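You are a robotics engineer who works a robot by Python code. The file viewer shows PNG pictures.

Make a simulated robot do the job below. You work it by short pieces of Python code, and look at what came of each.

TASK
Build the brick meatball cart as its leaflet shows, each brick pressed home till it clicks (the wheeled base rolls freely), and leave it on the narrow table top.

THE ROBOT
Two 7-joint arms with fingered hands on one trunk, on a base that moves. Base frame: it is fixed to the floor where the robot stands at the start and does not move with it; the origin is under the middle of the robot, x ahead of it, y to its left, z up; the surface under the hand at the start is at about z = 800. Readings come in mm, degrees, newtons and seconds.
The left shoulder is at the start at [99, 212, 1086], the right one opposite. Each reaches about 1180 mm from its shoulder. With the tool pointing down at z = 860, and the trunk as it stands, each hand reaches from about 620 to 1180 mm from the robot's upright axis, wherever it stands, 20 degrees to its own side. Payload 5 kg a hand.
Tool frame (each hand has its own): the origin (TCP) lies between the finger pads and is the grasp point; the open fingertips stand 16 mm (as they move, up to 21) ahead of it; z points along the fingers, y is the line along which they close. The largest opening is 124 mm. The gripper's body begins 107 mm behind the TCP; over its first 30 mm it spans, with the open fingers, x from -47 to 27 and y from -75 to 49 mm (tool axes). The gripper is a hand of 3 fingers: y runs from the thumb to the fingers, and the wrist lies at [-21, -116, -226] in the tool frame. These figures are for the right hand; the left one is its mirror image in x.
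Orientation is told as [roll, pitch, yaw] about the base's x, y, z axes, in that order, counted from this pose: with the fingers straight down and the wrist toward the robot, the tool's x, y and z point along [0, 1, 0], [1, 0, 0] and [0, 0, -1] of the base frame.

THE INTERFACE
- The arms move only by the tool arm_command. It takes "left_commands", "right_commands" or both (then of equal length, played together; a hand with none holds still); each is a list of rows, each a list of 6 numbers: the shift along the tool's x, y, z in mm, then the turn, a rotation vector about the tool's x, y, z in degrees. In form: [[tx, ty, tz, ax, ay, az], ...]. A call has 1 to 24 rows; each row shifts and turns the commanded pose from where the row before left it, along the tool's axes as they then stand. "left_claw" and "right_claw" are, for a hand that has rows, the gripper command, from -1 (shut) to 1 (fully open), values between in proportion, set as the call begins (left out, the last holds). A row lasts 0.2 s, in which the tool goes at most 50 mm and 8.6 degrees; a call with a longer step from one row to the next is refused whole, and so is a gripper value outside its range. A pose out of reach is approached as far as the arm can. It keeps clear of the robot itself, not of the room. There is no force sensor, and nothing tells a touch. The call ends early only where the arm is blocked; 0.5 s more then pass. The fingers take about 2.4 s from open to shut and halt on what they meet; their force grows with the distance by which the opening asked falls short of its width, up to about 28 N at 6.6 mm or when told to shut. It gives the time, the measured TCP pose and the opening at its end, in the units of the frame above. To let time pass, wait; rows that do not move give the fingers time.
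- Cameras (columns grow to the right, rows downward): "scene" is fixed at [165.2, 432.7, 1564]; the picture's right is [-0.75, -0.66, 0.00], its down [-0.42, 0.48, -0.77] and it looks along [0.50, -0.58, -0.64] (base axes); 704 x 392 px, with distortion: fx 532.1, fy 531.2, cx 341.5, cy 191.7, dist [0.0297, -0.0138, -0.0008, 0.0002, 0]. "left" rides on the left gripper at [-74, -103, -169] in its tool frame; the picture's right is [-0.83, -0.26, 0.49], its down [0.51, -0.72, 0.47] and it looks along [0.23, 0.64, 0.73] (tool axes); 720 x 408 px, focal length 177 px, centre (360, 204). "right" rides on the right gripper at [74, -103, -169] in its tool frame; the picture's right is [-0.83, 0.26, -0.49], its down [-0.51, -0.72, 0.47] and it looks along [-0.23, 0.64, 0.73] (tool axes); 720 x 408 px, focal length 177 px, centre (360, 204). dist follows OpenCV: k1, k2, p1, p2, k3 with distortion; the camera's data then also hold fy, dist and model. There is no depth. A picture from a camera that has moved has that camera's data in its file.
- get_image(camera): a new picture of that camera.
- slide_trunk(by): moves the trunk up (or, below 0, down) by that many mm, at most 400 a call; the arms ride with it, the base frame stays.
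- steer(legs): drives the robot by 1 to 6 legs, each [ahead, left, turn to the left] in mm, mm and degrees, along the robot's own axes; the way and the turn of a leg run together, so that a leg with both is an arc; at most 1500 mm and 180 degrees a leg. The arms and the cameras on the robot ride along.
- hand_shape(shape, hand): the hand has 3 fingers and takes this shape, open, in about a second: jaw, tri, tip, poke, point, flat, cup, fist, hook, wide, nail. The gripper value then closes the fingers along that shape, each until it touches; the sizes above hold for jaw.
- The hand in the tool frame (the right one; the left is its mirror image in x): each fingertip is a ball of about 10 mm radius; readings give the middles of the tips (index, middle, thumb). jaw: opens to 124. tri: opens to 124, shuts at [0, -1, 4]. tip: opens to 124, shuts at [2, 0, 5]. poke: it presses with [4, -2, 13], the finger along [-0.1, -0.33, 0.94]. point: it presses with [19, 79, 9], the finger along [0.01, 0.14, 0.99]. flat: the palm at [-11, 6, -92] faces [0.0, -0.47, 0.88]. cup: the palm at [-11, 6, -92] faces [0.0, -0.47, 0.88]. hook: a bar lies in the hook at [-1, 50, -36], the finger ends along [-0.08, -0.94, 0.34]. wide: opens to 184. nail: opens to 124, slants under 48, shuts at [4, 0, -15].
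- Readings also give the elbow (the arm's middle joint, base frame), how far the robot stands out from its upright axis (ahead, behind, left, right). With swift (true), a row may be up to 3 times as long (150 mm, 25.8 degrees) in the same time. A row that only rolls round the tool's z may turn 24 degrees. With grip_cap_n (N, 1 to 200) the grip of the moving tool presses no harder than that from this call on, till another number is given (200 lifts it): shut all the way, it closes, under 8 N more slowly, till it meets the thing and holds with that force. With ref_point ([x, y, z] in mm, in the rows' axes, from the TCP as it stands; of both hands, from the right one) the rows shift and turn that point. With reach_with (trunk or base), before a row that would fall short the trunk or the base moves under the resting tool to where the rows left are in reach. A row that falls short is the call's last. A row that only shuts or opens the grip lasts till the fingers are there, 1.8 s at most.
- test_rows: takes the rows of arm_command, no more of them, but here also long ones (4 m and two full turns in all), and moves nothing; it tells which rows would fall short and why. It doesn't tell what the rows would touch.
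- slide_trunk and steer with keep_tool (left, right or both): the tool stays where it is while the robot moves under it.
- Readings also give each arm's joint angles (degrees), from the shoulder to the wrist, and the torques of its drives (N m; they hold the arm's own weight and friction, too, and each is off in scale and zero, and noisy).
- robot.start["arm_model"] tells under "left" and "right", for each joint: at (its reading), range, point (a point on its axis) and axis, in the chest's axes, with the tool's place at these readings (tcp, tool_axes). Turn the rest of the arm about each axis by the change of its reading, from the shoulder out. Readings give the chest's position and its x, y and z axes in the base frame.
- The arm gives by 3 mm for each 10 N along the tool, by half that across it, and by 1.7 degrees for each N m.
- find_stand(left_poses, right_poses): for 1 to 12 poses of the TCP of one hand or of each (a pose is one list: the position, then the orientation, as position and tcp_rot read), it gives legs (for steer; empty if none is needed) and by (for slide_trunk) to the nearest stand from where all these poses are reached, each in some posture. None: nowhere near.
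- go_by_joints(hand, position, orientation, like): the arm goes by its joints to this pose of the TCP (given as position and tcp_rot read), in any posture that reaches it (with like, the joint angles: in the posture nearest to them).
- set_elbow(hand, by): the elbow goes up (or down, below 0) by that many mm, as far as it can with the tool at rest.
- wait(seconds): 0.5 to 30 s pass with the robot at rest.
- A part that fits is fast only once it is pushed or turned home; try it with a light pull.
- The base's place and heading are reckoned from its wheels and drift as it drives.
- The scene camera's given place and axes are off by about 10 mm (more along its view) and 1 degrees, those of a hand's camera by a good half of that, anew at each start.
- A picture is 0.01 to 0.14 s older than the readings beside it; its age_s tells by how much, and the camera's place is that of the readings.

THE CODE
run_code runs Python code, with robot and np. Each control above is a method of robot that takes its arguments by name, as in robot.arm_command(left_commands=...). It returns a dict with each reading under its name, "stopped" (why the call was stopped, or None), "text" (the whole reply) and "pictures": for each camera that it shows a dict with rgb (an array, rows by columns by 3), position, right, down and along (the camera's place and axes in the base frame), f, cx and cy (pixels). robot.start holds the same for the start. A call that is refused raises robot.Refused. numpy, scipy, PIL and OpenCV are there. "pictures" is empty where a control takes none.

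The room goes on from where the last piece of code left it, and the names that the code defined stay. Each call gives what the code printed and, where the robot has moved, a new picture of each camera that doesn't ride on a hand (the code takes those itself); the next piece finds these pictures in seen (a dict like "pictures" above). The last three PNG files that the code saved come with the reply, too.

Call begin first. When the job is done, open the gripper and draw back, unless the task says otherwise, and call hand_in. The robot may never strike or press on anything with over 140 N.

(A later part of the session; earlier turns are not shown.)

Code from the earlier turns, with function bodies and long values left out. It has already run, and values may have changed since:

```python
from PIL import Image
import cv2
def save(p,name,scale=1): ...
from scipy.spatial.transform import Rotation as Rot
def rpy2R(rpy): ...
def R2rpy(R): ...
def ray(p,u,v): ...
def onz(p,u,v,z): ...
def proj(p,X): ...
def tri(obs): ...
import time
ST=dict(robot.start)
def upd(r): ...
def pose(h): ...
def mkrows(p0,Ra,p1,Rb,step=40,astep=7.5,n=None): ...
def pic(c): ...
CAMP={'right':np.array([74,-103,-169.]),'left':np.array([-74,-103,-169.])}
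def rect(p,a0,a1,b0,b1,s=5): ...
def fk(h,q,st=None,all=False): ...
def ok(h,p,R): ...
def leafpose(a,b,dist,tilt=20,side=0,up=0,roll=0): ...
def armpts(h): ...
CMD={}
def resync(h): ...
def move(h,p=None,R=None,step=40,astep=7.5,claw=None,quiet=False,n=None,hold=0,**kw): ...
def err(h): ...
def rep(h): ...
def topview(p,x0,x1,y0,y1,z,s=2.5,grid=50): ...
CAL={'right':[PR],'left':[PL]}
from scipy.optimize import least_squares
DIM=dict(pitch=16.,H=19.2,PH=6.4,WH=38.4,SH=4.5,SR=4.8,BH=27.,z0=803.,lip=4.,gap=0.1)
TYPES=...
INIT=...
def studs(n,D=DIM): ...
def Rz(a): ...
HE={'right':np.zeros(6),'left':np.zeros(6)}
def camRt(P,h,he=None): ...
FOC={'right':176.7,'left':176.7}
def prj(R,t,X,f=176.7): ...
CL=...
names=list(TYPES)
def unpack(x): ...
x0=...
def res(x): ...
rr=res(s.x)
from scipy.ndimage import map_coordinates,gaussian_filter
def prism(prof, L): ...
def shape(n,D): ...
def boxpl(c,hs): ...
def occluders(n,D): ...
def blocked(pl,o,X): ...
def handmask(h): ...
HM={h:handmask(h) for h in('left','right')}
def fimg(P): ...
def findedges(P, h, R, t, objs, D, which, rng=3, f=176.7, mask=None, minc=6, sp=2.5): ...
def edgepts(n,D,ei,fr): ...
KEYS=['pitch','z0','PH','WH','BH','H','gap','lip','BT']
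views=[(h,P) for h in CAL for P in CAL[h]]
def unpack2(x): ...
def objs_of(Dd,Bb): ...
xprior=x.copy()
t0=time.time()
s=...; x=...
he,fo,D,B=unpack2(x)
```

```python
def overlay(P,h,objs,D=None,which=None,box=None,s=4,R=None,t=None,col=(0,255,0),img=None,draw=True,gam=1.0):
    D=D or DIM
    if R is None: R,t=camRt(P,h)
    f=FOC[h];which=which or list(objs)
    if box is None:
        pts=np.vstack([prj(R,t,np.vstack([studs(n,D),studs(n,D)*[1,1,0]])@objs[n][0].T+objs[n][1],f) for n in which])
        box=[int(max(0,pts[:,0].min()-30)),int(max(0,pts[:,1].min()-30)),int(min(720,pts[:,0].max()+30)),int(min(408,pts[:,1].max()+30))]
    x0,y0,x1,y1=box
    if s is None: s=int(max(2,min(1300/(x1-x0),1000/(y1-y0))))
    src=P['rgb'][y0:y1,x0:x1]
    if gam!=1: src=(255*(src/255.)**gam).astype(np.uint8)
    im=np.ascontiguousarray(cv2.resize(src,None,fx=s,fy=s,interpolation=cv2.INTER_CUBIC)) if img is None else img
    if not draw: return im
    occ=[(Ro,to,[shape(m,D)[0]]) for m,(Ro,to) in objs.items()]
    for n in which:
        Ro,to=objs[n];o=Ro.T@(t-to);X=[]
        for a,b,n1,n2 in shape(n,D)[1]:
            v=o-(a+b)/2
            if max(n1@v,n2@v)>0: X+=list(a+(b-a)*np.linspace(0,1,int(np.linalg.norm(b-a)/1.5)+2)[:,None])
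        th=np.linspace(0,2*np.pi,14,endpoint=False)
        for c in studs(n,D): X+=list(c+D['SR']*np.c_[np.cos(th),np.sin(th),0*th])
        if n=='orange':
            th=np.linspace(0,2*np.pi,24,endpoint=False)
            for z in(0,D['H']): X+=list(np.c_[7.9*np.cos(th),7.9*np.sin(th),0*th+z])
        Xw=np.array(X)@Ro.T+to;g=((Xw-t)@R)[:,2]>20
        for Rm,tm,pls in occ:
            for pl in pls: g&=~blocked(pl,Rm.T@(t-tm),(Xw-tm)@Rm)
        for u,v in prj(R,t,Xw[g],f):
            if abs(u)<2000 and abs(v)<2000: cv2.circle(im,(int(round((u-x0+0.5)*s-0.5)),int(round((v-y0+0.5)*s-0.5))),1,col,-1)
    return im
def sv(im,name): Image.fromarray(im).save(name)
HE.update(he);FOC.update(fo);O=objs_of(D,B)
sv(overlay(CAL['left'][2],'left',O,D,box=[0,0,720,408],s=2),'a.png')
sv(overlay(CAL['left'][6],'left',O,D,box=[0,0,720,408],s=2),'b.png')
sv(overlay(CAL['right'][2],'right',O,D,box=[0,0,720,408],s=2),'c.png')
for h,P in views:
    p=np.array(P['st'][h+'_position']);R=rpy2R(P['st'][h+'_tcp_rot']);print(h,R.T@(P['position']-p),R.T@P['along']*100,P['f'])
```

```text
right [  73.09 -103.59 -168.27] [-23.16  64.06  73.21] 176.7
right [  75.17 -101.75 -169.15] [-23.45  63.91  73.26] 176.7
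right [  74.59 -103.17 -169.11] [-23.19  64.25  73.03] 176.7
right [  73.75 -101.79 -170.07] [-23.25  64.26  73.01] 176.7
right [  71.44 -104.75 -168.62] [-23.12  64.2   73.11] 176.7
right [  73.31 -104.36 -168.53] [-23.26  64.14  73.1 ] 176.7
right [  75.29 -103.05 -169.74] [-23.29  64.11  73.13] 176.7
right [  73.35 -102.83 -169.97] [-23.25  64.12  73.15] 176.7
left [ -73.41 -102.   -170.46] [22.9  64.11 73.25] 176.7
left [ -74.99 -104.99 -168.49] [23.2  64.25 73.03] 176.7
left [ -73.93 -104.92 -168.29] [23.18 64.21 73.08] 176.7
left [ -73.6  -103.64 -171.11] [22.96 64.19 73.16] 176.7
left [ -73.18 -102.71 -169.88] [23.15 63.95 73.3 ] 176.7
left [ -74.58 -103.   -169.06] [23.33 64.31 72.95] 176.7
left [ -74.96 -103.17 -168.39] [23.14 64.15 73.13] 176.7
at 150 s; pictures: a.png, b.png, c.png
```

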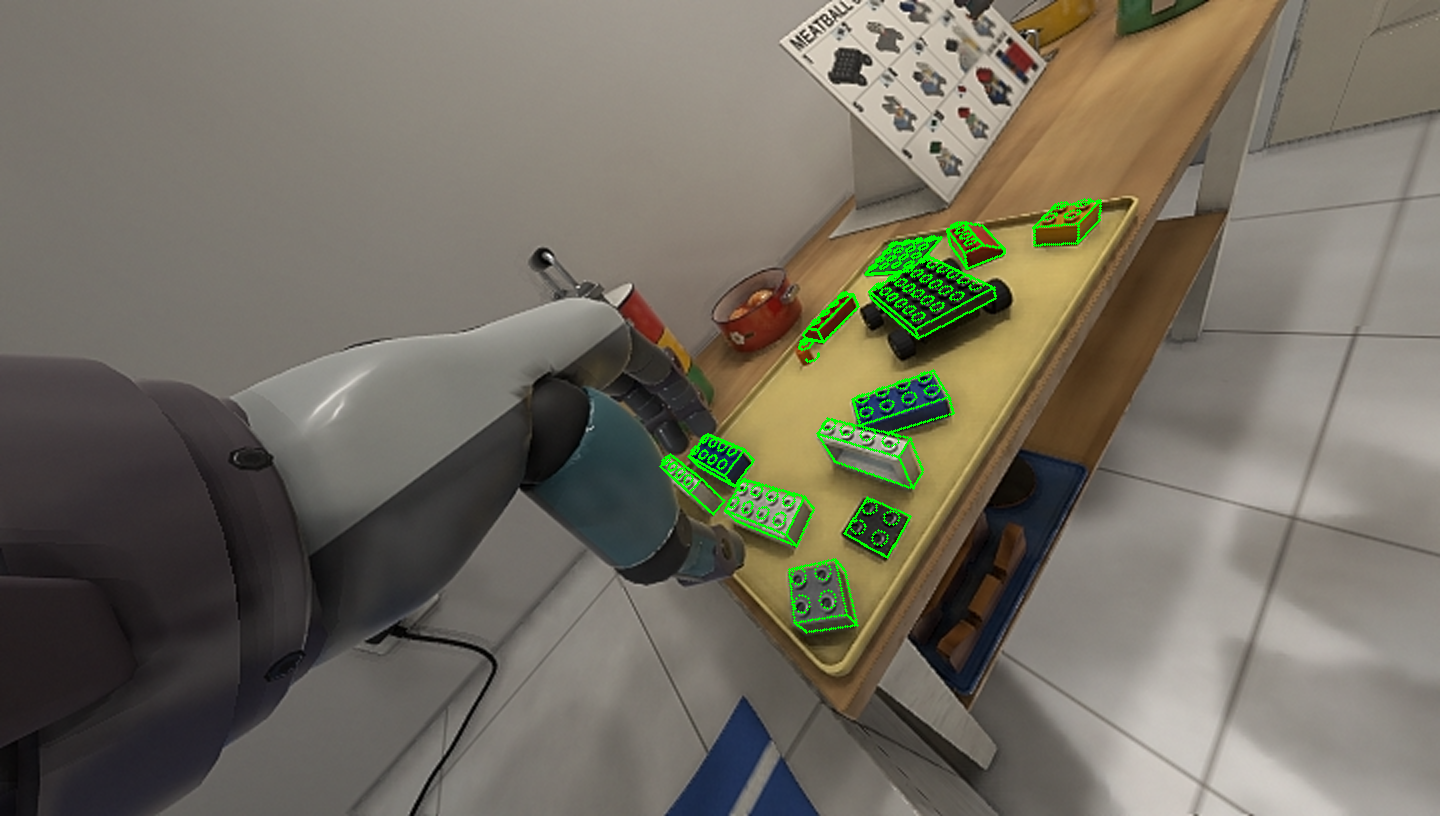

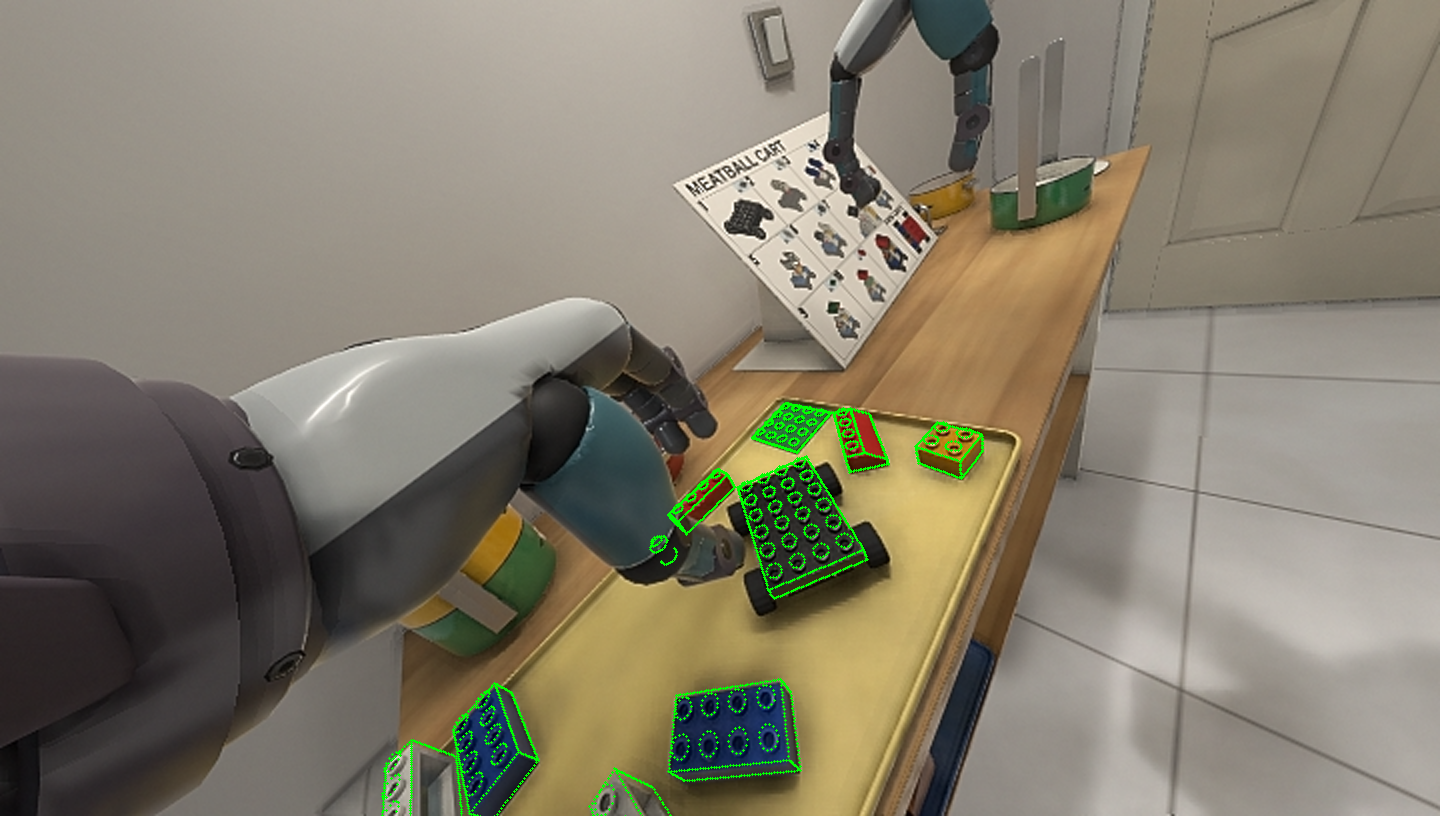

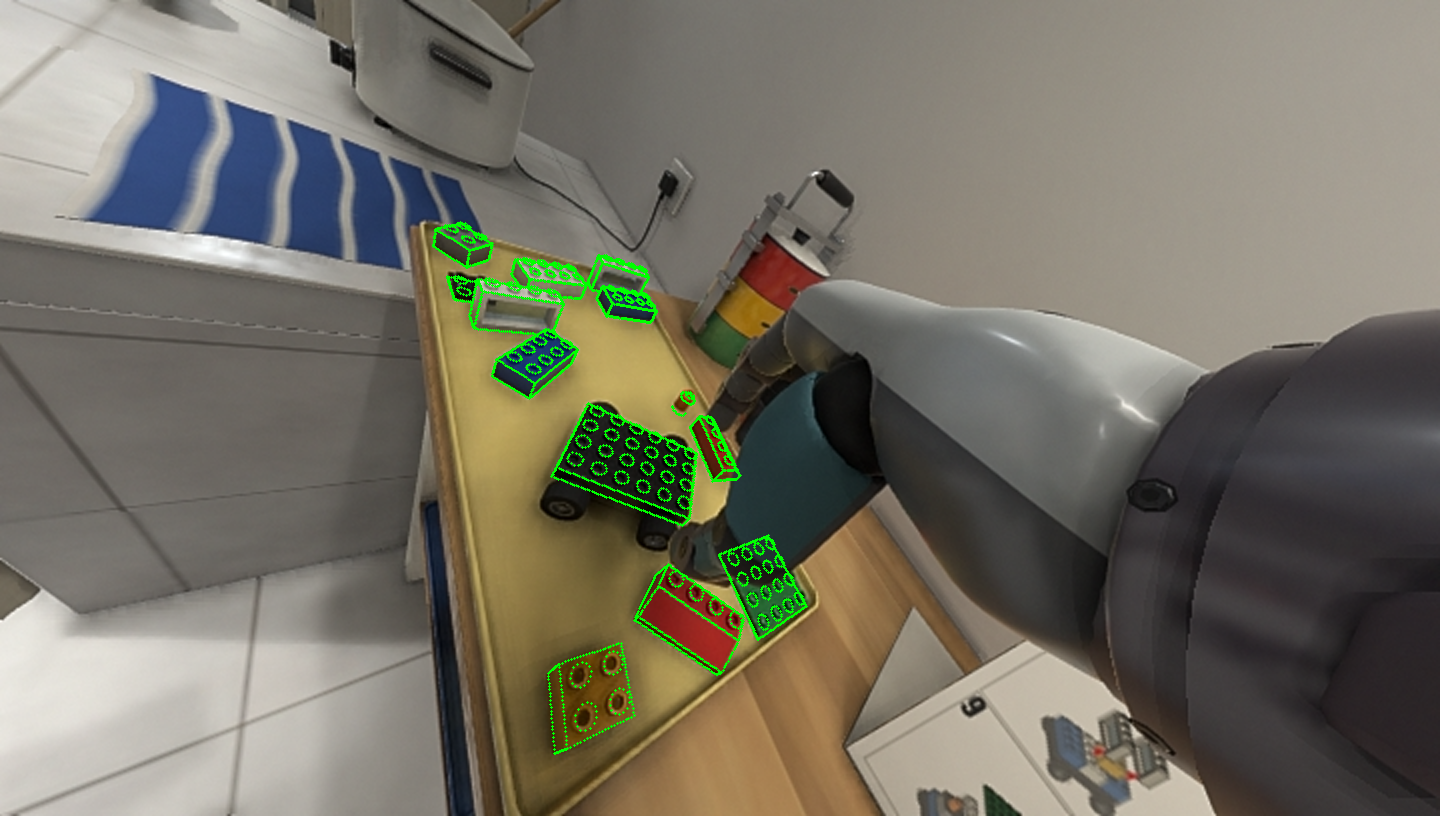

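```python
import inspect
def vis_edges(n,D,R,t,Ro,to,f,minw=3.5):
    E=shape(n,D)[1];o=Ro.T@(t-to);L=[]
    for k,(a,b,n1,n2) in enumerate(E):
        v=o-(a+b)/2;v/=np.linalg.norm(v);c1,c2=n1@v,n2@v
        if max(c1,c2)<0.0: continue
        Xw=np.array([a,b])@Ro.T+to
        if ((Xw-t)@R)[:,2].min()<30: continue
        L.append((k,a,b,prj(R,t,Xw,f),min(c1,c2)>0))
    out=[]
    for k,a,b,ab,crease in L:
        l=np.linalg.norm(ab[1]-ab[0])
        if l<5: continue
        T=(ab[1]-ab[0])/l;Nn=np.array([-T[1],T[0]]);drop=False
        if crease:
            for k2,a2,b2,ab2,cr2 in L:
                if k2!=k and np.linalg.norm(np.cross(b-a,b2-a2))<1e-6 and abs((ab2.mean(0)-ab[0])@Nn)<minw: drop=True
        if not drop: out.append((k,a,b,l,T))
    return out
def findedges(P,h,R,t,objs,D,which,rng=3,f=176.7,mask=None,minc=6,sp=2.5,extra=(),skip=None):
    F=fimg(P);out={};mask=HM[h] if mask is None else mask
    occ=[(Ro,to,occluders(m,D)) for m,(Ro,to) in objs.items()]+list(extra)
    for n in which:
        Ro,to=objs[n];ei=[];fr=[];X=[];T=[]
        for k,a,b,l,Tt in vis_edges(n,D,R,t,Ro,to,f):
            if skip and skip(n,a,b): continue
            m=int(min(l/sp,25));s=np.linspace(0,1,m+2)[1:-1]
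            for q in s: ei.append(k);fr.append(q);X.append(a+(b-a)*q);T.append(Tt)
        if not X: continue
        ei,fr,T=np.array(ei),np.array(fr),np.array(T);Xw=np.array(X)@Ro.T+to;uv=prj(R,t,Xw,f)
        g=(uv[:,0]>rng+2)&(uv[:,0]<717-rng)&(uv[:,1]>rng+2)&(uv[:,1]<405-rng)
        g[g]&=mask[uv[g,1].round().astype(int),uv[g,0].round().astype(int)]==0
        if not g.any(): continue
        for Rm,tm,pls in occ:
            dd=Xw.mean(0)-t;dd/=np.linalg.norm(dd);w=tm-t
            if np.linalg.norm(w-dd*(w@dd))>140: continue
            for pl in pls: g&=~blocked(pl,Rm.T@(t-tm),(Xw-tm)@Rm)
        if not g.any(): continue
        ei,fr,T,uv=ei[g],fr[g],T[g],uv[g];Nn=np.c_[-T[:,1],T[:,0]]
        ss=np.arange(-rng-0.75,rng+0.76,0.25);prof=0
        for dt in(-1,0,1):
            q=uv[:,None,:]+ss[None,:,None]*Nn[:,None,:]+dt*T[:,None,:]
            prof=prof+np.stack([map_coordinates(F[...,c],[q[...,1],q[...,0]],order=1,mode='nearest') for c in range(3)],-1)/3
        G=np.linalg.norm(prof[:,4:]-prof[:,:-4],axis=2);s2=ss[2:-2]
        pk=np.zeros_like(G,bool);pk[:,1:-1]=(G[:,1:-1]>=G[:,:-2])&(G[:,1:-1]>G[:,2:])
        sc=np.where(pk,G**0.7*np.exp(-0.5*(s2/(rng*0.7))**2),0);k=sc.argmax(1);r=np.arange(len(k));good=(sc[r,k]>0)&(G[r,k]>minc)
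        k=np.clip(k,1,G.shape[1]-2)
        idx=np.clip(k[:,None]+np.arange(-3,4),0,G.shape[1]-1);Gw=G[r[:,None],idx];Gw=np.maximum(Gw-0.6*G[r,k][:,None],0)+1e-9
        d=(Gw*s2[idx]).sum(1)/Gw.sum(1)
        w=np.minimum(G[r,k]/25,1)
        if good.any(): out[n]=(ei[good],fr[good],(uv+d[:,None]*Nn)[good],Nn[good],w[good])
    return out
# free bundle: per view 6-dof
KEYS=['PH','WH','BH','H','gap','lip','BT']
D.update(pitch=16.,PH=6.4,H=19.2,WH=38.4,z0=D['z0']-0.8,BH=32,gap=0.1)
nv=len(views);V0=[camRt(P,h) for h,P in views]
def unp3(x):
    Dd=dict(D)
    for i,k in enumerate(KEYS):Dd[k]=x[i]
    o=len(KEYS);Bb={n:x[o+3*i:o+3+3*i] for i,n in enumerate(names)};o+=3*len(names)
    Vs=[(V0[i][0]@Rot.from_rotvec(x[o+6*i+3:o+6*i+6],degrees=True).as_matrix(),V0[i][1]+x[o+6*i:o+6*i+3]) for i in range(nv)]
    return Dd,Bb,Vs
x=np.r_[[D[k] for k in KEYS],np.array([B[n] for n in names]).ravel(),np.zeros(6*nv)];xp=x.copy()
wp=np.r_[[0.3]*len(KEYS),[0.01]*39,np.tile([0.05]*3+[0.2]*3,nv)]
t0=time.time()
for rng in(4,2.5,2):
    Dd,Bb,Vs=unp3(x);O=objs_of(Dd,Bb)
    M=[findedges(P,h,*V,O,Dd,names,rng) for (h,P),V in zip(views,Vs)]
    cache={}
    def res3(x,full=False):
        Dd,Bb,Vs=unp3(x);key=x[:len(KEYS)+39].tobytes()
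        if key not in cache:
            O=objs_of(Dd,Bb)
            EE={n:shape(n,Dd)[1] for n in names if n!='orange'};AA={n:(np.array([e[0] for e in E]),np.array([e[1] for e in E])) for n,E in EE.items()}
            cache[key]=[np.vstack([(AA[n][0][e[0]]+(AA[n][1][e[0]]-AA[n][0][e[0]])*e[1][:,None])@O[n][0].T+O[n][1] for n,e in m.items()]) for m in M]
        out=[((prj(R,t,X)-mm[0])*mm[1]).sum(1)*mm[2] for (R,t),X,mm in zip(Vs,cache[key],MM)]
        if full: return out
        return np.r_[np.concatenate(out),(x-xp)*wp]
    MM=[[np.concatenate([e[j] for e in m.values()]) for j in(2,3,4)] for m in M]
    s=least_squares(res3,x,loss='cauchy',f_scale=rng/5,max_nfev=15);x=s.x
    print(rng,[round(float(np.median(np.abs(o))),2) for o in res3(x,True)],time.time()-t0)
Dd,Bb,Vs=unp3(x);print({k:round(float(v),2) for k,v in Dd.items()},Bb,sep='\n')
```

```text
4 [0.14, 0.11, 0.17, 0.17, 0.15, 0.16, 0.12, 0.17, 0.15, 0.13, 0.17, 0.13, 0.12, 0.13, 0.12] 19.843900680541992
2.5 [0.12, 0.1, 0.13, 0.15, 0.11, 0.11, 0.11, 0.14, 0.11, 0.12, 0.1, 0.1, 0.11, 0.13, 0.1] 31.877297401428223
2 [0.12, 0.1, 0.14, 0.13, 0.1, 0.11, 0.11, 0.14, 0.1, 0.12, 0.1, 0.09, 0.1, 0.12, 0.1] 40.187888383865356
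{'pitch': 16.0, 'H': 18.49, 'PH': 5.78, 'WH': 37.94, 'SH': 4.5, 'SR': 4.8, 'BH': 31.35, 'z0': 804.52, 'lip': 7.19, 'gap': 0.29, 'BT': 9.89}
{'white': array([741.01, 147.8 ,   5.06]), 'blueA': array([683.17,  25.03,  36.19]), 'blueB': array([826.87, 120.91,  -3.65]), 'winA': array([683.14,  78.88,  -3.69]), 'winB': array([829.61, 159.  ,  -7.94]), 'grey': array([670.2 , 181.77,  39.12]), 'ochre': array([ 624.12, -203.97,  -15.85]), 'black': array([662.44, 123.34,  -4.81]), 'green': array([ 776.76, -218.9 ,   -9.38]), 'redA': array([814.84, -97.74,  76.35]), 'redB': array([ 694.72, -206.21,  -59.74]), 'orange': array([809.28, -38.98,  -0.  ]), 'base': array([703.52, -97.07, -42.77])}
at 150 s; pictures: none, as the robot has not moved
```

```python
cmdlist={'right':[([730,-220,1000],[0,0,0]),([730,-200,900],[0,0,0]),([700,-150,900],[0,-15,40]),([690,-220,900],[0,-20,-35]),([740,-60,900],[-15,-10,0]),([740,20,900],[0,0,-10]),([720,40,910],[10,-20,45]),([680,-400,980],[0,0,0])],
'left':[([789.0,282.8,1114.2],[0.2,0,0]),([740,230,900],[0,0,0]),([720,170,905],[0,-15,-40]),([740,100,905],[15,-10,0]),([700,120,905],[0,-20,30]),([740,0,900],[0,0,10]),([720,-60,910],[-10,-20,-45])]}
cl=cmdlist['right']+cmdlist['left']
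def orth(R):
    U,_,V=np.linalg.svd(R);return U@V
CAMR={'right':orth(np.array([[-0.83,0.26,-0.49],[-0.51,-0.72,0.47],[-0.232,0.641,0.731]]).T),'left':orth(np.array([[-0.83,-0.26,0.49],[0.51,-0.72,0.47],[0.232,0.641,0.731]]).T)}
def src(kind,i):
    h,P=views[i];st=P['st']
    if kind=='cam':
        R,t=camRt(P,h,np.zeros(6));Rt=R@CAMR[h].T;return t-Rt@CAMP[h],Rt
    if kind=='tcp': return np.array(st[h+'_position']),rpy2R(st[h+'_tcp_rot'])
    if kind=='fk': return fk(h,st[h+'_joint angles'],st)
    if kind=='cmd': return np.array(cl[i][0],float),rpy2R(cl[i][1])
for kind in['cam','tcp','fk','cmd']:
    S=[src(kind,i) for i in range(nv)]
    def r4(y):
        Rw=Rot.from_rotvec(y[3:6],degrees=True).as_matrix();out=[];c=np.array([720,0,820.])
        for i,(h,P) in enumerate(views):
            o=6 if h=='right' else 12;p,R=S[i]
            if kind in('cmd','fk'): p=p+y[18:21]*(1 if h=='right' else -1)
            Rc=R@CAMR[h]@Rot.from_rotvec(y[o+3:o+6],degrees=True).as_matrix();tc=p+R@(CAMP[h]+y[o:o+3])
            Rv,tv=Rw@Vs[i][0],Rw@(Vs[i][1]-c)+c+y[:3]
            out.append(np.r_[tv-tc,Rot.from_matrix(Rv@Rc.T).as_rotvec(degrees=True)*3.5])
        return np.r_[np.ravel(out),y*0.02]
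    s=least_squares(r4,np.zeros(21));rr=r4(s.x)[:6*nv].reshape(-1,6);rr[:,3:]/=3.5
    print(kind,s.x,'\nrms',np.sqrt((rr**2).mean(0)))
    if kind in('cam','cmd'): print(rr)
```

```text
cam [ 0.55 -0.49  0.12  0.07  0.14 -0.03 -9.96  1.91 -0.82 -0.29 -0.66  0.16 -5.49 -4.61 -1.83 -0.03 -0.06 -0.6   0.    0.    0.  ] 
rms [0.42 0.69 0.61 0.07 0.1  0.05]
[[ 0.05  1.17  0.77 -0.15 -0.13  0.02]
 [-0.08 -0.58 -0.01  0.02 -0.03  0.12]
 [ 0.67 -0.39  1.06  0.01  0.17 -0.01]
 [-0.07  0.38 -0.92  0.11  0.06 -0.01]
 [-0.03  0.4  -0.22  0.08  0.03 -0.01]
 [ 0.36 -0.52 -0.48 -0.05 -0.01  0.05]
 [ 0.37 -0.06 -0.09  0.06  0.01 -0.1 ]
 [-0.47  0.2  -0.24 -0.08 -0.03 -0.01]
 [-0.87 -1.18 -0.36  0.06 -0.04  0.03]
 [ 0.57  0.72 -0.72  0.01 -0.11  0.07]
 [ 0.13 -1.26  1.    0.    0.03 -0.03]
 [-0.04  0.8  -0.67 -0.03 -0.    0.02]
 [-0.67 -0.42 -0.14  0.09 -0.11 -0.04]
 [-0.22  0.46  0.33 -0.02  0.26 -0.01]
 [ 0.29  0.29  0.71 -0.02  0.02 -0.06]]
tcp [ 2.15  0.08 -1.78  0.14 -0.08 -0.13 -9.79  1.85  1.46 -0.19 -0.49  0.38 -5.11 -4.91  0.02  0.19 -0.14 -0.53  0.    0.    0.  ] 
rms [0.64 0.55 0.61 0.08 0.08 0.06]
fk [  0.89  -1.12  -1.76   0.08   0.16  -0.07 -10.01   1.62   0.61  -0.34  -0.63   0.22  -6.59  -5.5    0.33  -0.05  -0.03  -0.56   0.01  -0.72  -0.28] 
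rms [0.53 0.44 0.51 0.09 0.08 0.06]
cmd [ 1.96  0.9  -0.73  0.39  0.05 -0.11 -9.76  0.32  1.75 -0.08 -0.49  0.19 -4.96 -4.32 -0.38  0.04 -0.13 -0.48  0.42  0.12 -2.08] 
rms [1.47 0.92 1.32 0.14 0.1  0.12]
[[-1.49 -0.95 -0.82  0.16 -0.21 -0.01]
 [-2.97 -0.25  0.04  0.09  0.04 -0.02]
 [-0.14  1.1   1.37 -0.17 -0.05 -0.09]
 [ 0.38 -0.59 -0.47  0.16  0.14 -0.1 ]
 [-0.58  1.38 -2.68  0.05  0.08  0.03]
 [ 2.2   0.95 -1.21 -0.28 -0.07 -0.13]
 [ 1.89 -0.28  0.97 -0.12 -0.05  0.15]
 [ 0.71 -1.36  2.8   0.19 -0.16  0.12]
 [-0.36 -1.42  0.29  0.07 -0.05  0.04]
 [-2.48  1.53  0.61  0.2  -0.11  0.02]
 [ 0.24 -0.75  1.69 -0.04  0.1   0.14]
 [ 0.7   0.33 -0.46 -0.18  0.02 -0.03]
 [-0.34 -0.37 -0.    0.08 -0.02 -0.33]
 [ 2.21  0.17 -1.28  0.04  0.13  0.1 ]
 [ 0.04  0.51 -0.85 -0.    0.04 -0.  ]]
at 150 s; pictures: none, as the robot has not moved
```

```python
def estpose(P,h):
    st=P['st'];R,t=camRt0(P);Rt=R@CAMR[h].T
    L=[(t-Rt@CAMP[h],Rt),(np.array(st[h+'_position']),rpy2R(st[h+'_tcp_rot'])),fk(h,st[h+'_joint angles'],st)]
    return np.mean([l[0] for l in L],0),orth(sum(l[1] for l in L))
def camRt0(P): return orth(np.c_[P['right'],P['down'],P['along']]),np.array(P['position'],float)
S=[estpose(P,h) for h,P in views];c=np.array([720,0,820.])
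def r4(y):
    Rw=Rot.from_rotvec(y[3:6],degrees=True).as_matrix();out=[]
    for i,(h,P) in enumerate(views):
        o=6 if h=='right' else 12;p,R=S[i]
        Rc=R@CAMR[h]@Rot.from_rotvec(y[o+3:o+6],degrees=True).as_matrix();tc=p+R@(CAMP[h]+y[o:o+3])
        Rv,tv=Rw@Vs[i][0],Rw@(Vs[i][1]-c)+c+y[:3]
        out.append(np.r_[tv-tc,Rot.from_matrix(Rv@Rc.T).as_rotvec(degrees=True)*4.5])
    return np.r_[np.ravel(out),y*0.01]
s=least_squares(r4,np.zeros(18));y=s.x;rr=r4(y)[:6*nv].reshape(-1,6);rr[:,3:]/=4.5
print(y,np.sqrt((rr**2).mean(0)));print(np.sqrt(np.diag(np.linalg.inv(s.jac.T@s.jac)))*0.35)
MNT={h:(CAMR[h]@Rot.from_rotvec(y[o+3:o+6],degrees=True).as_matrix(),CAMP[h]+y[o:o+3]) for h,o in(('right',6),('left',12))}
def camRt(P,h,he=None):
    if 'Rt' in P: return P['Rt']
    p,R=estpose(P,h);return R@MNT[h][0],p+R@MNT[h][1]
FOC={'right':176.7,'left':176.7}
DIM.update(pitch=16.,H=19.2,PH=6.4,WH=38.4,BH=32.,gap=0.25,lip=7.2,BT=9.6,z0=Dd['z0']+y[2]-0.35)
print(DIM)
Rw=Rot.from_rotvec(y[3:6],degrees=True).as_matrix()
OBJ={}
for n in names:
    t=Rw@(np.array([Bb[n][0],Bb[n][1],DIM['z0']])-c)+c+y[:3];t[2]=DIM['z0'];OBJ[n]=(Rz(Bb[n][2]+y[5]),t)
def drawtips(im,P,h,box,s,who=None):
    who=who or h
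    R,t=camRt(P,h);p,Rt=estpose(P,h) if who==h else (np.array(P['st'][who+'_position']),rpy2R(P['st'][who+'_tcp_rot']))
    for ft in P['st'][who+'_fingertips']:
        X=p+Rt@np.array(ft);d=X-t;d/=np.linalg.norm(d);a=np.cross(d,[0,0,1.]);a/=np.linalg.norm(a);b=np.cross(d,a)
        th=np.linspace(0,2*np.pi,24,endpoint=False)
        for u,v in prj(R,t,X+10*(np.outer(np.cos(th),a)+np.outer(np.sin(th),b))):
            cv2.circle(im,(int((u-box[0]+0.5)*s),int((v-box[1]+0.5)*s)),1,(255,0,255),-1)
    return im
box=[280,150,440,330]
a=drawtips(overlay(CAL['right'][5],'right',OBJ,box=box,s=5,gam=0.7),CAL['right'][5],'right',box,5)
b=drawtips(overlay(CAL['left'][5],'left',OBJ,box=box,s=5,gam=0.7),CAL['left'][5],'left',box,5)
sv(np.hstack([a,b]),'a.png')
box=[380,0,560,140]
sv(drawtips(overlay(CAL['left'][6],'left',OBJ,box=box,s=7,gam=0.7),CAL['left'][6],'left',box,7,'right'),'b.png')
sv(overlay(CAL['left'][3],'left',OBJ,box=[430,0,720,330],s=4,gam=0.7),'c.png')
```

```text
[  1.28  -0.53  -1.09   0.09   0.06  -0.09 -10.11   1.75   0.48  -0.27  -0.57   0.26  -5.48  -5.02  -0.6    0.06  -0.08  -0.57] [0.28 0.36 0.4  0.05 0.07 0.04]
[0.26 0.24 0.54 0.03 0.04 0.04 0.23 0.28 0.55 0.04 0.04 0.04 0.23 0.29 0.54 0.05 0.04 0.04]
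{'pitch': 16.0, 'H': 19.2, 'PH': 6.4, 'WH': 38.4, 'SH': 4.5, 'SR': 4.8, 'BH': 32.0, 'z0': np.float64(803.0792483478688), 'lip': 7.2, 'gap': 0.25, 'BT': 9.6}
at 150 s; pictures: a.png, b.png, c.png
```

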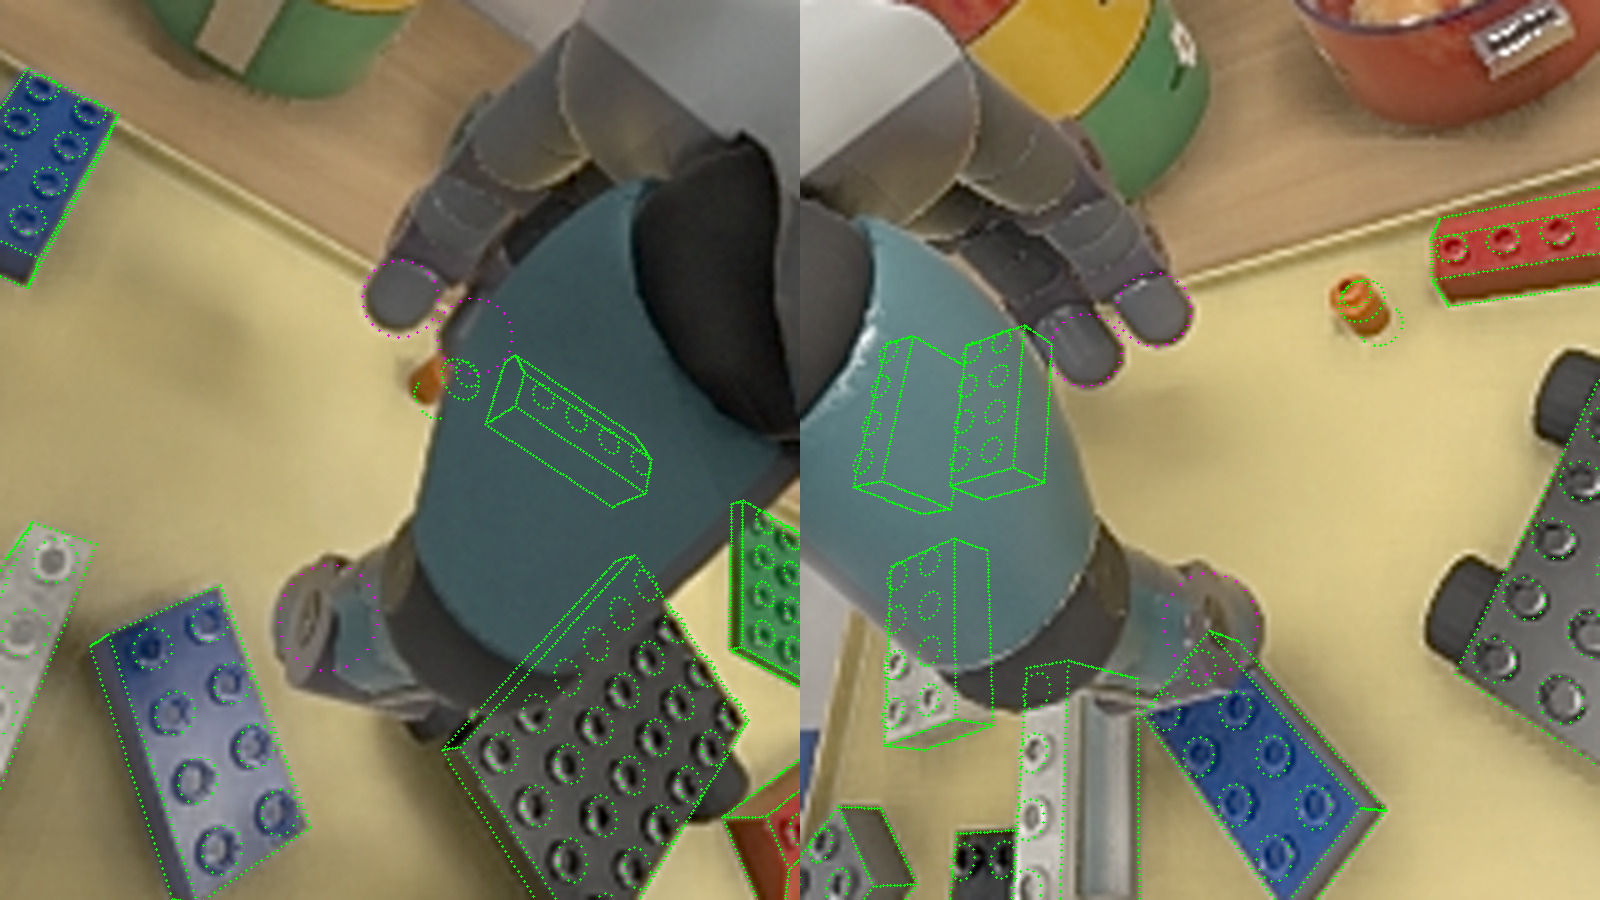

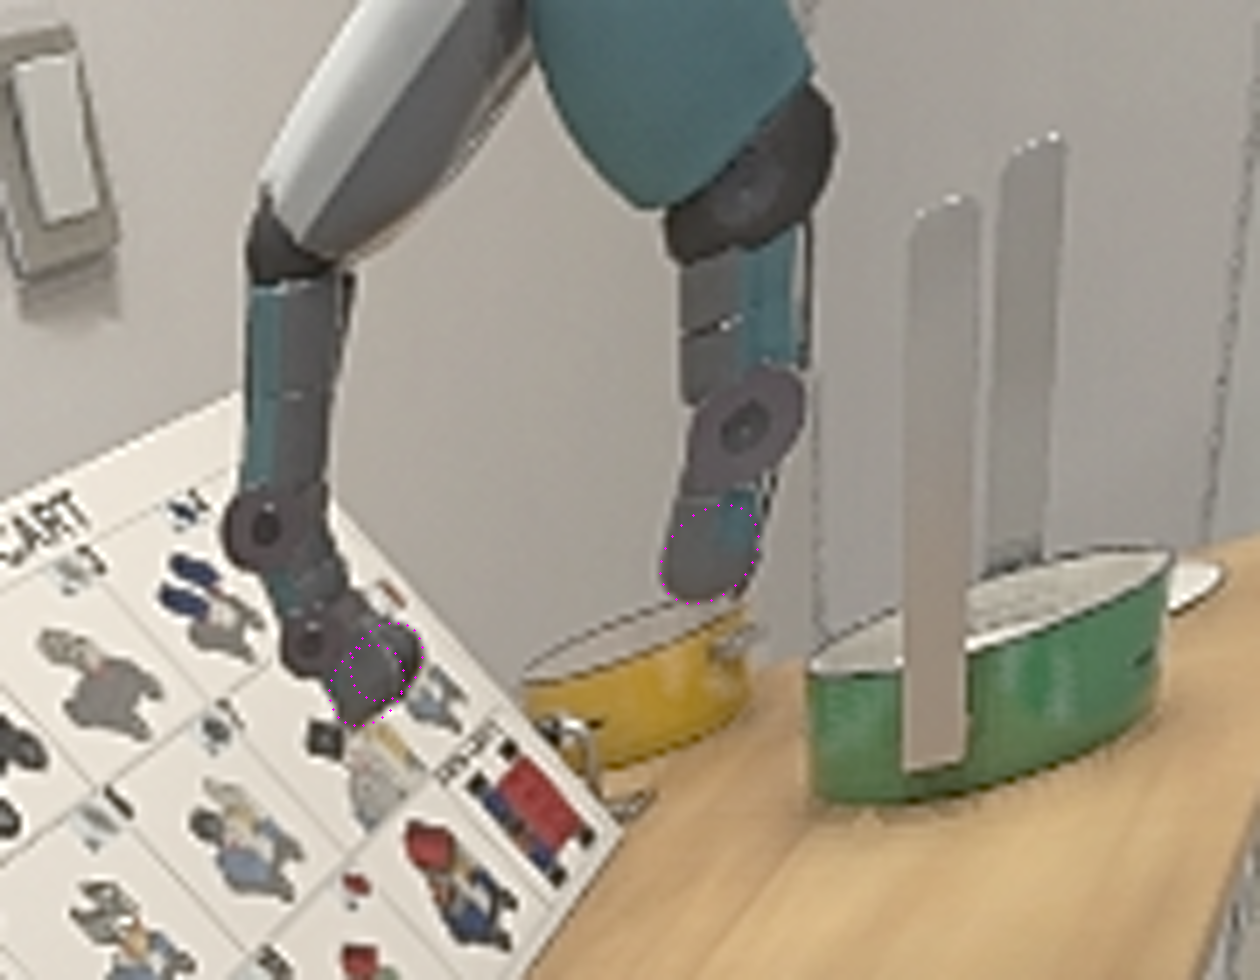

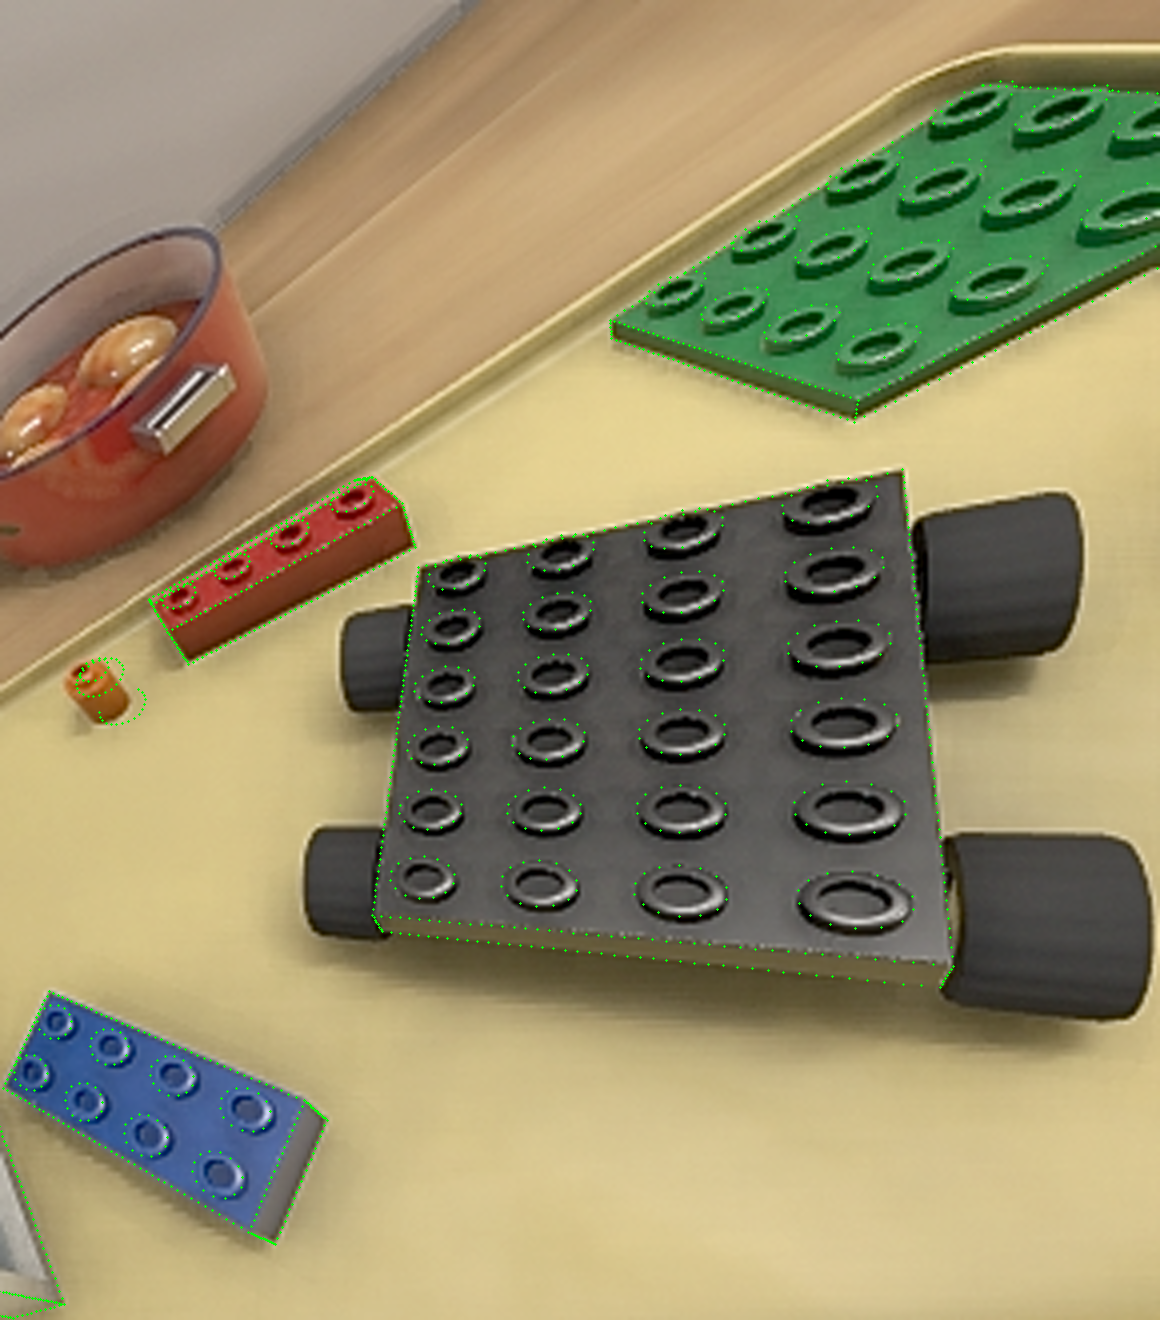

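```python
DIM['SH']=3.5
def est(h):
    P=pic(h);p,R=estpose(P,h);return p,R,P
def goto(h,p,R=None,tol=0.6,atol=0.35,it=3,quiet=False,**kw):
    p=np.array(p,float);R=TGT[h][1] if R is None else (rpy2R(R) if np.ndim(R)==1 else R)
    move(h,p+BIAS[h][0],BIAS[h][1]@R,quiet=True,**kw);kw.pop('claw',None)
    for i in range(it+1):
        pe,Re,P=est(h);e=p-pe;dR=R@Re.T;a=Rot.from_matrix(dR).as_rotvec(degrees=True)
        if (np.linalg.norm(e)<tol and np.linalg.norm(a)<atol) or i==it: break
        if np.linalg.norm(e)>12: print('large error',e);break
        move(h,CMD[h][0]+e*0.9,Rot.from_rotvec(a*0.8,degrees=True).as_matrix()@CMD[h][1],quiet=True)
    TGT[h]=(p,R)
    if not quiet: print(h,'at',pe,R2rpy(Re),'res',-e,'its',i,'cmd-p',CMD[h][0]-p-BIAS[h][0],'open',ST[h+'_opening'],'q',np.round(ST[h+'_joint angles']))
    return P
BIAS={'right':(np.array([0,0,2.]),Rot.from_rotvec([0.35,0.25,0],degrees=True).as_matrix()),'left':(np.array([0,0,-1.]),np.eye(3))}
TGT={h:pose(h) for h in('left','right')}
def go(h,p,R=None,**kw):
    R=TGT[h][1] if R is None else R
    if not ok(h,p,R): raise RuntimeError('out of reach')
    return goto(h,p,R,**kw)
def yaw(n): return np.degrees(np.arctan2(OBJ[n][0][1,0],OBJ[n][0][0,0]))
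go('left',[720,150,960],[0,-15,-10],it=0)
upd(robot.hand_shape(shape='tri',hand='right'))
b=OBJ['base'][1];print(b,yaw('base'))
go('right',[b[0],b[1],950],[0,0,yaw('base')+90],it=0,claw=0.42)
P=go('right',[b[0],b[1],875])
print(ST['right_fingertips'])
box=[200,120,480,400]
sv(drawtips(overlay(P,'right',OBJ,box=box,s=3,gam=0.7),P,'right',box,3),'a.png')
save(pic('left'),'b.png',2)
```

```text
left at [719.37 151.84 960.41] [ -0.36 -14.9  -10.2 ] res [-0.63  1.84  0.41] its 0 cmd-p [0. 0. 0.] open 60.6 q [124.  59. -80. 129.  49. -72.  65.]
[704.64 -97.55 803.08] -42.859813520031196
right at [704.51 -95.99 945.92] [-0.15 -0.2  47.09] res [-0.13  1.55 -4.08] its 0 cmd-p [0. 0. 0.] open 88.5 q [123.  52. -76. 116.  82. -66.  18.]
right at [704.86 -98.29 874.97] [ 0.38 -0.32 47.08] res [ 0.22 -0.74 -0.03] its 3 cmd-p [-2.79  0.01  1.81] open 88.5 q [119.  53. -79. 117.  78. -61.  18.]
[[12.1, 53.7, 4.7], [-12.0, 53.6, 5.1], [1.1, -55.1, 4.3]]
at 159 s; pictures: scene, a.png, b.png
```

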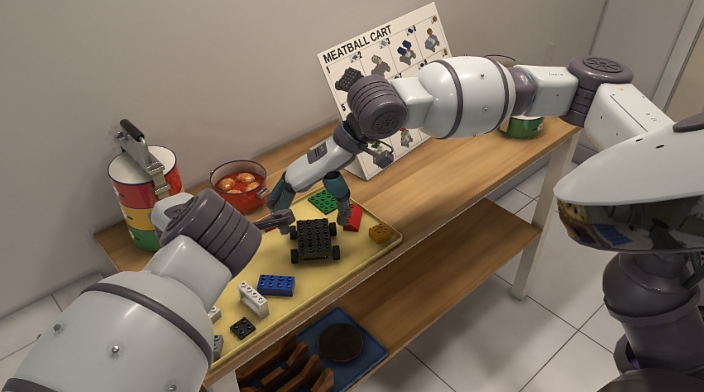

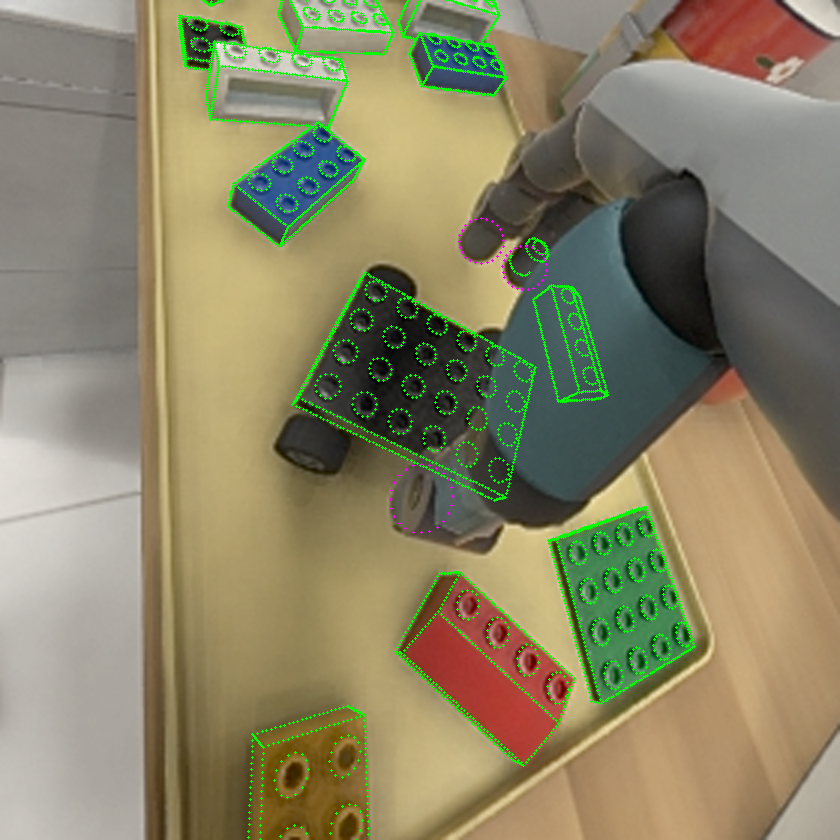

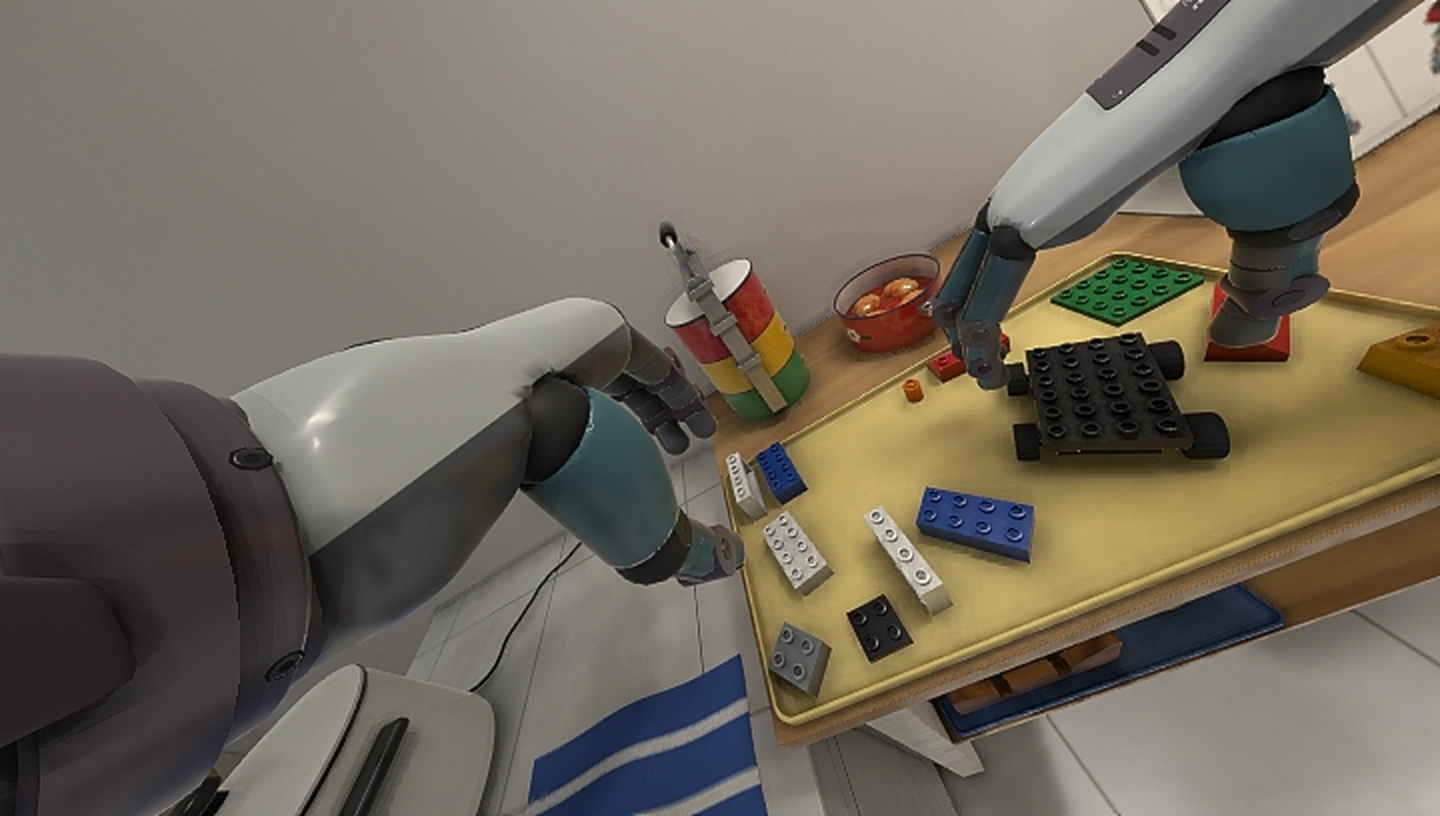

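```python
def fitobj(obs,n,init,free=(0,1,2,3,4,5),objs=None,rngs=(4,2.5,1.8),prior=None,mask=None,skip=None,verbose=True,group=None):
    # obs: list of (P,h). fits pose of object n (or rigid group: dict name->(R,t) relative)
    R1,t1=init;objs=dict(objs or {});x=np.zeros(6);free=list(free);group=group or {n:(np.eye(3),np.zeros(3))}
    prior=np.array([0.1,0.1,0.1,0.1,0.1,0.1] if prior is None else prior)
    def PO(x): return Rot.from_rotvec(x[3:],degrees=True).as_matrix()@R1,t1+x[:3]
    cams=[camRt(P,h) for P,h in obs]
    for rng in rngs:
        Ro,to=PO(x)
        for m,(Rg,tg) in group.items(): objs[m]=(Ro@Rg,to+Ro@tg)
        data=[]
        for (P,h),(R,t) in zip(obs,cams):
            M=findedges(P,h,R,t,objs,DIM,list(group),rng,mask=P.get('mask'),skip=skip,extra=P.get('extra',()))
            if M: data.append((R,t,np.vstack([edgepts(m,DIM,e[0],e[1])@group[m][0].T+group[m][1] for m,e in M.items()]),*[np.concatenate([e[j] for e in M.values()]) for j in(2,3,4)]))
        if not data: print('no edges');return init
        def rs(z,pr=True):
            xx=x.copy();xx[free]=z;Ro,to=PO(xx)
            o=[((prj(R,t,X@Ro.T+to)-uv)*Nn).sum(1)*w for R,t,X,uv,Nn,w in data]
            return np.r_[np.concatenate(o),(xx*prior)[free]] if pr else o
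        s=least_squares(rs,x[free],loss='cauchy',f_scale=rng/5);x[free]=s.x
    Ro,to=PO(x)
    if verbose:
        o=rs(s.x,False);sd=np.sqrt(np.diag(np.linalg.pinv(s.jac.T@s.jac)))*0.4
        print('fit',n,to,Rot.from_matrix(Ro).as_euler('xyz',degrees=True),'n',[len(a) for a in o],'med',[round(float(np.median(np.abs(a))),2) for a in o],'sd',sd)
    return Ro,to
def grip(h,c,**kw):
    move(h,claw=c,quiet=True,**kw)
    last=None
    for i in range(3):
        if last is not None and abs(ST[h+'_opening']-last)<0.5: break
        last=ST[h+'_opening'];upd(robot.wait(seconds=0.5))
    print(h,'open',ST[h+'_opening'],ST[h+'_fingertips'])
def cl(w): return float(np.clip(w/62-1,-1,1))
P=go('right',[b[0],b[1],835.5],step=10)
grip('right',-1,grip_cap_n=15)
P=go('right',[b[0],b[1],880],step=10,it=0)
PL=pic('left')
OBJ['base']=fitobj([(P,'right'),(PL,'left')],'base',(OBJ['base'][0],OBJ['base'][1]+[0,0,44]))
print(ST['right_opening'],ST['right_fingertips'])
box=[200,120,480,400]
sv(drawtips(overlay(P,'right',OBJ,which=['base'],box=box,s=3,gam=0.7),P,'right',box,3),'a.png')
sv(overlay(PL,'left',OBJ,which=['base'],s=None,gam=0.7),'b.png')
```

```text
right at [704.2  -97.85 834.6 ] [-0.02  0.32 47.11] res [-0.43 -0.3  -0.9 ] its 3 cmd-p [-1.81  1.59  1.98] open 88.5 q [116.  53. -80. 117.  74. -59.  19.]
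right open 56.2 [[13.5, 36.7, 4.8], [-12.3, 38.3, 4.9], [0.2, -40.6, 3.6]]
right at [ 705.52 -100.05  877.7 ] [-0.07 -0.08 47.13] res [ 0.88 -2.5  -2.3 ] its 0 cmd-p [0. 0. 0.] open 33.8 q [119.  53. -79. 117.  78. -61.  18.]
fit base [702.31 -96.8  848.85] [ -2.1    2.59 -40.82] n [20, 70] med [0.16, 0.32] sd [0.35 0.34 0.39 0.55 0.62 0.3 ]
33.8 [[12.2, 25.5, 4.6], [-11.9, 27.6, 4.0], [0.2, -25.8, 3.4]]
at 167 s; pictures: scene, a.png, b.png
```

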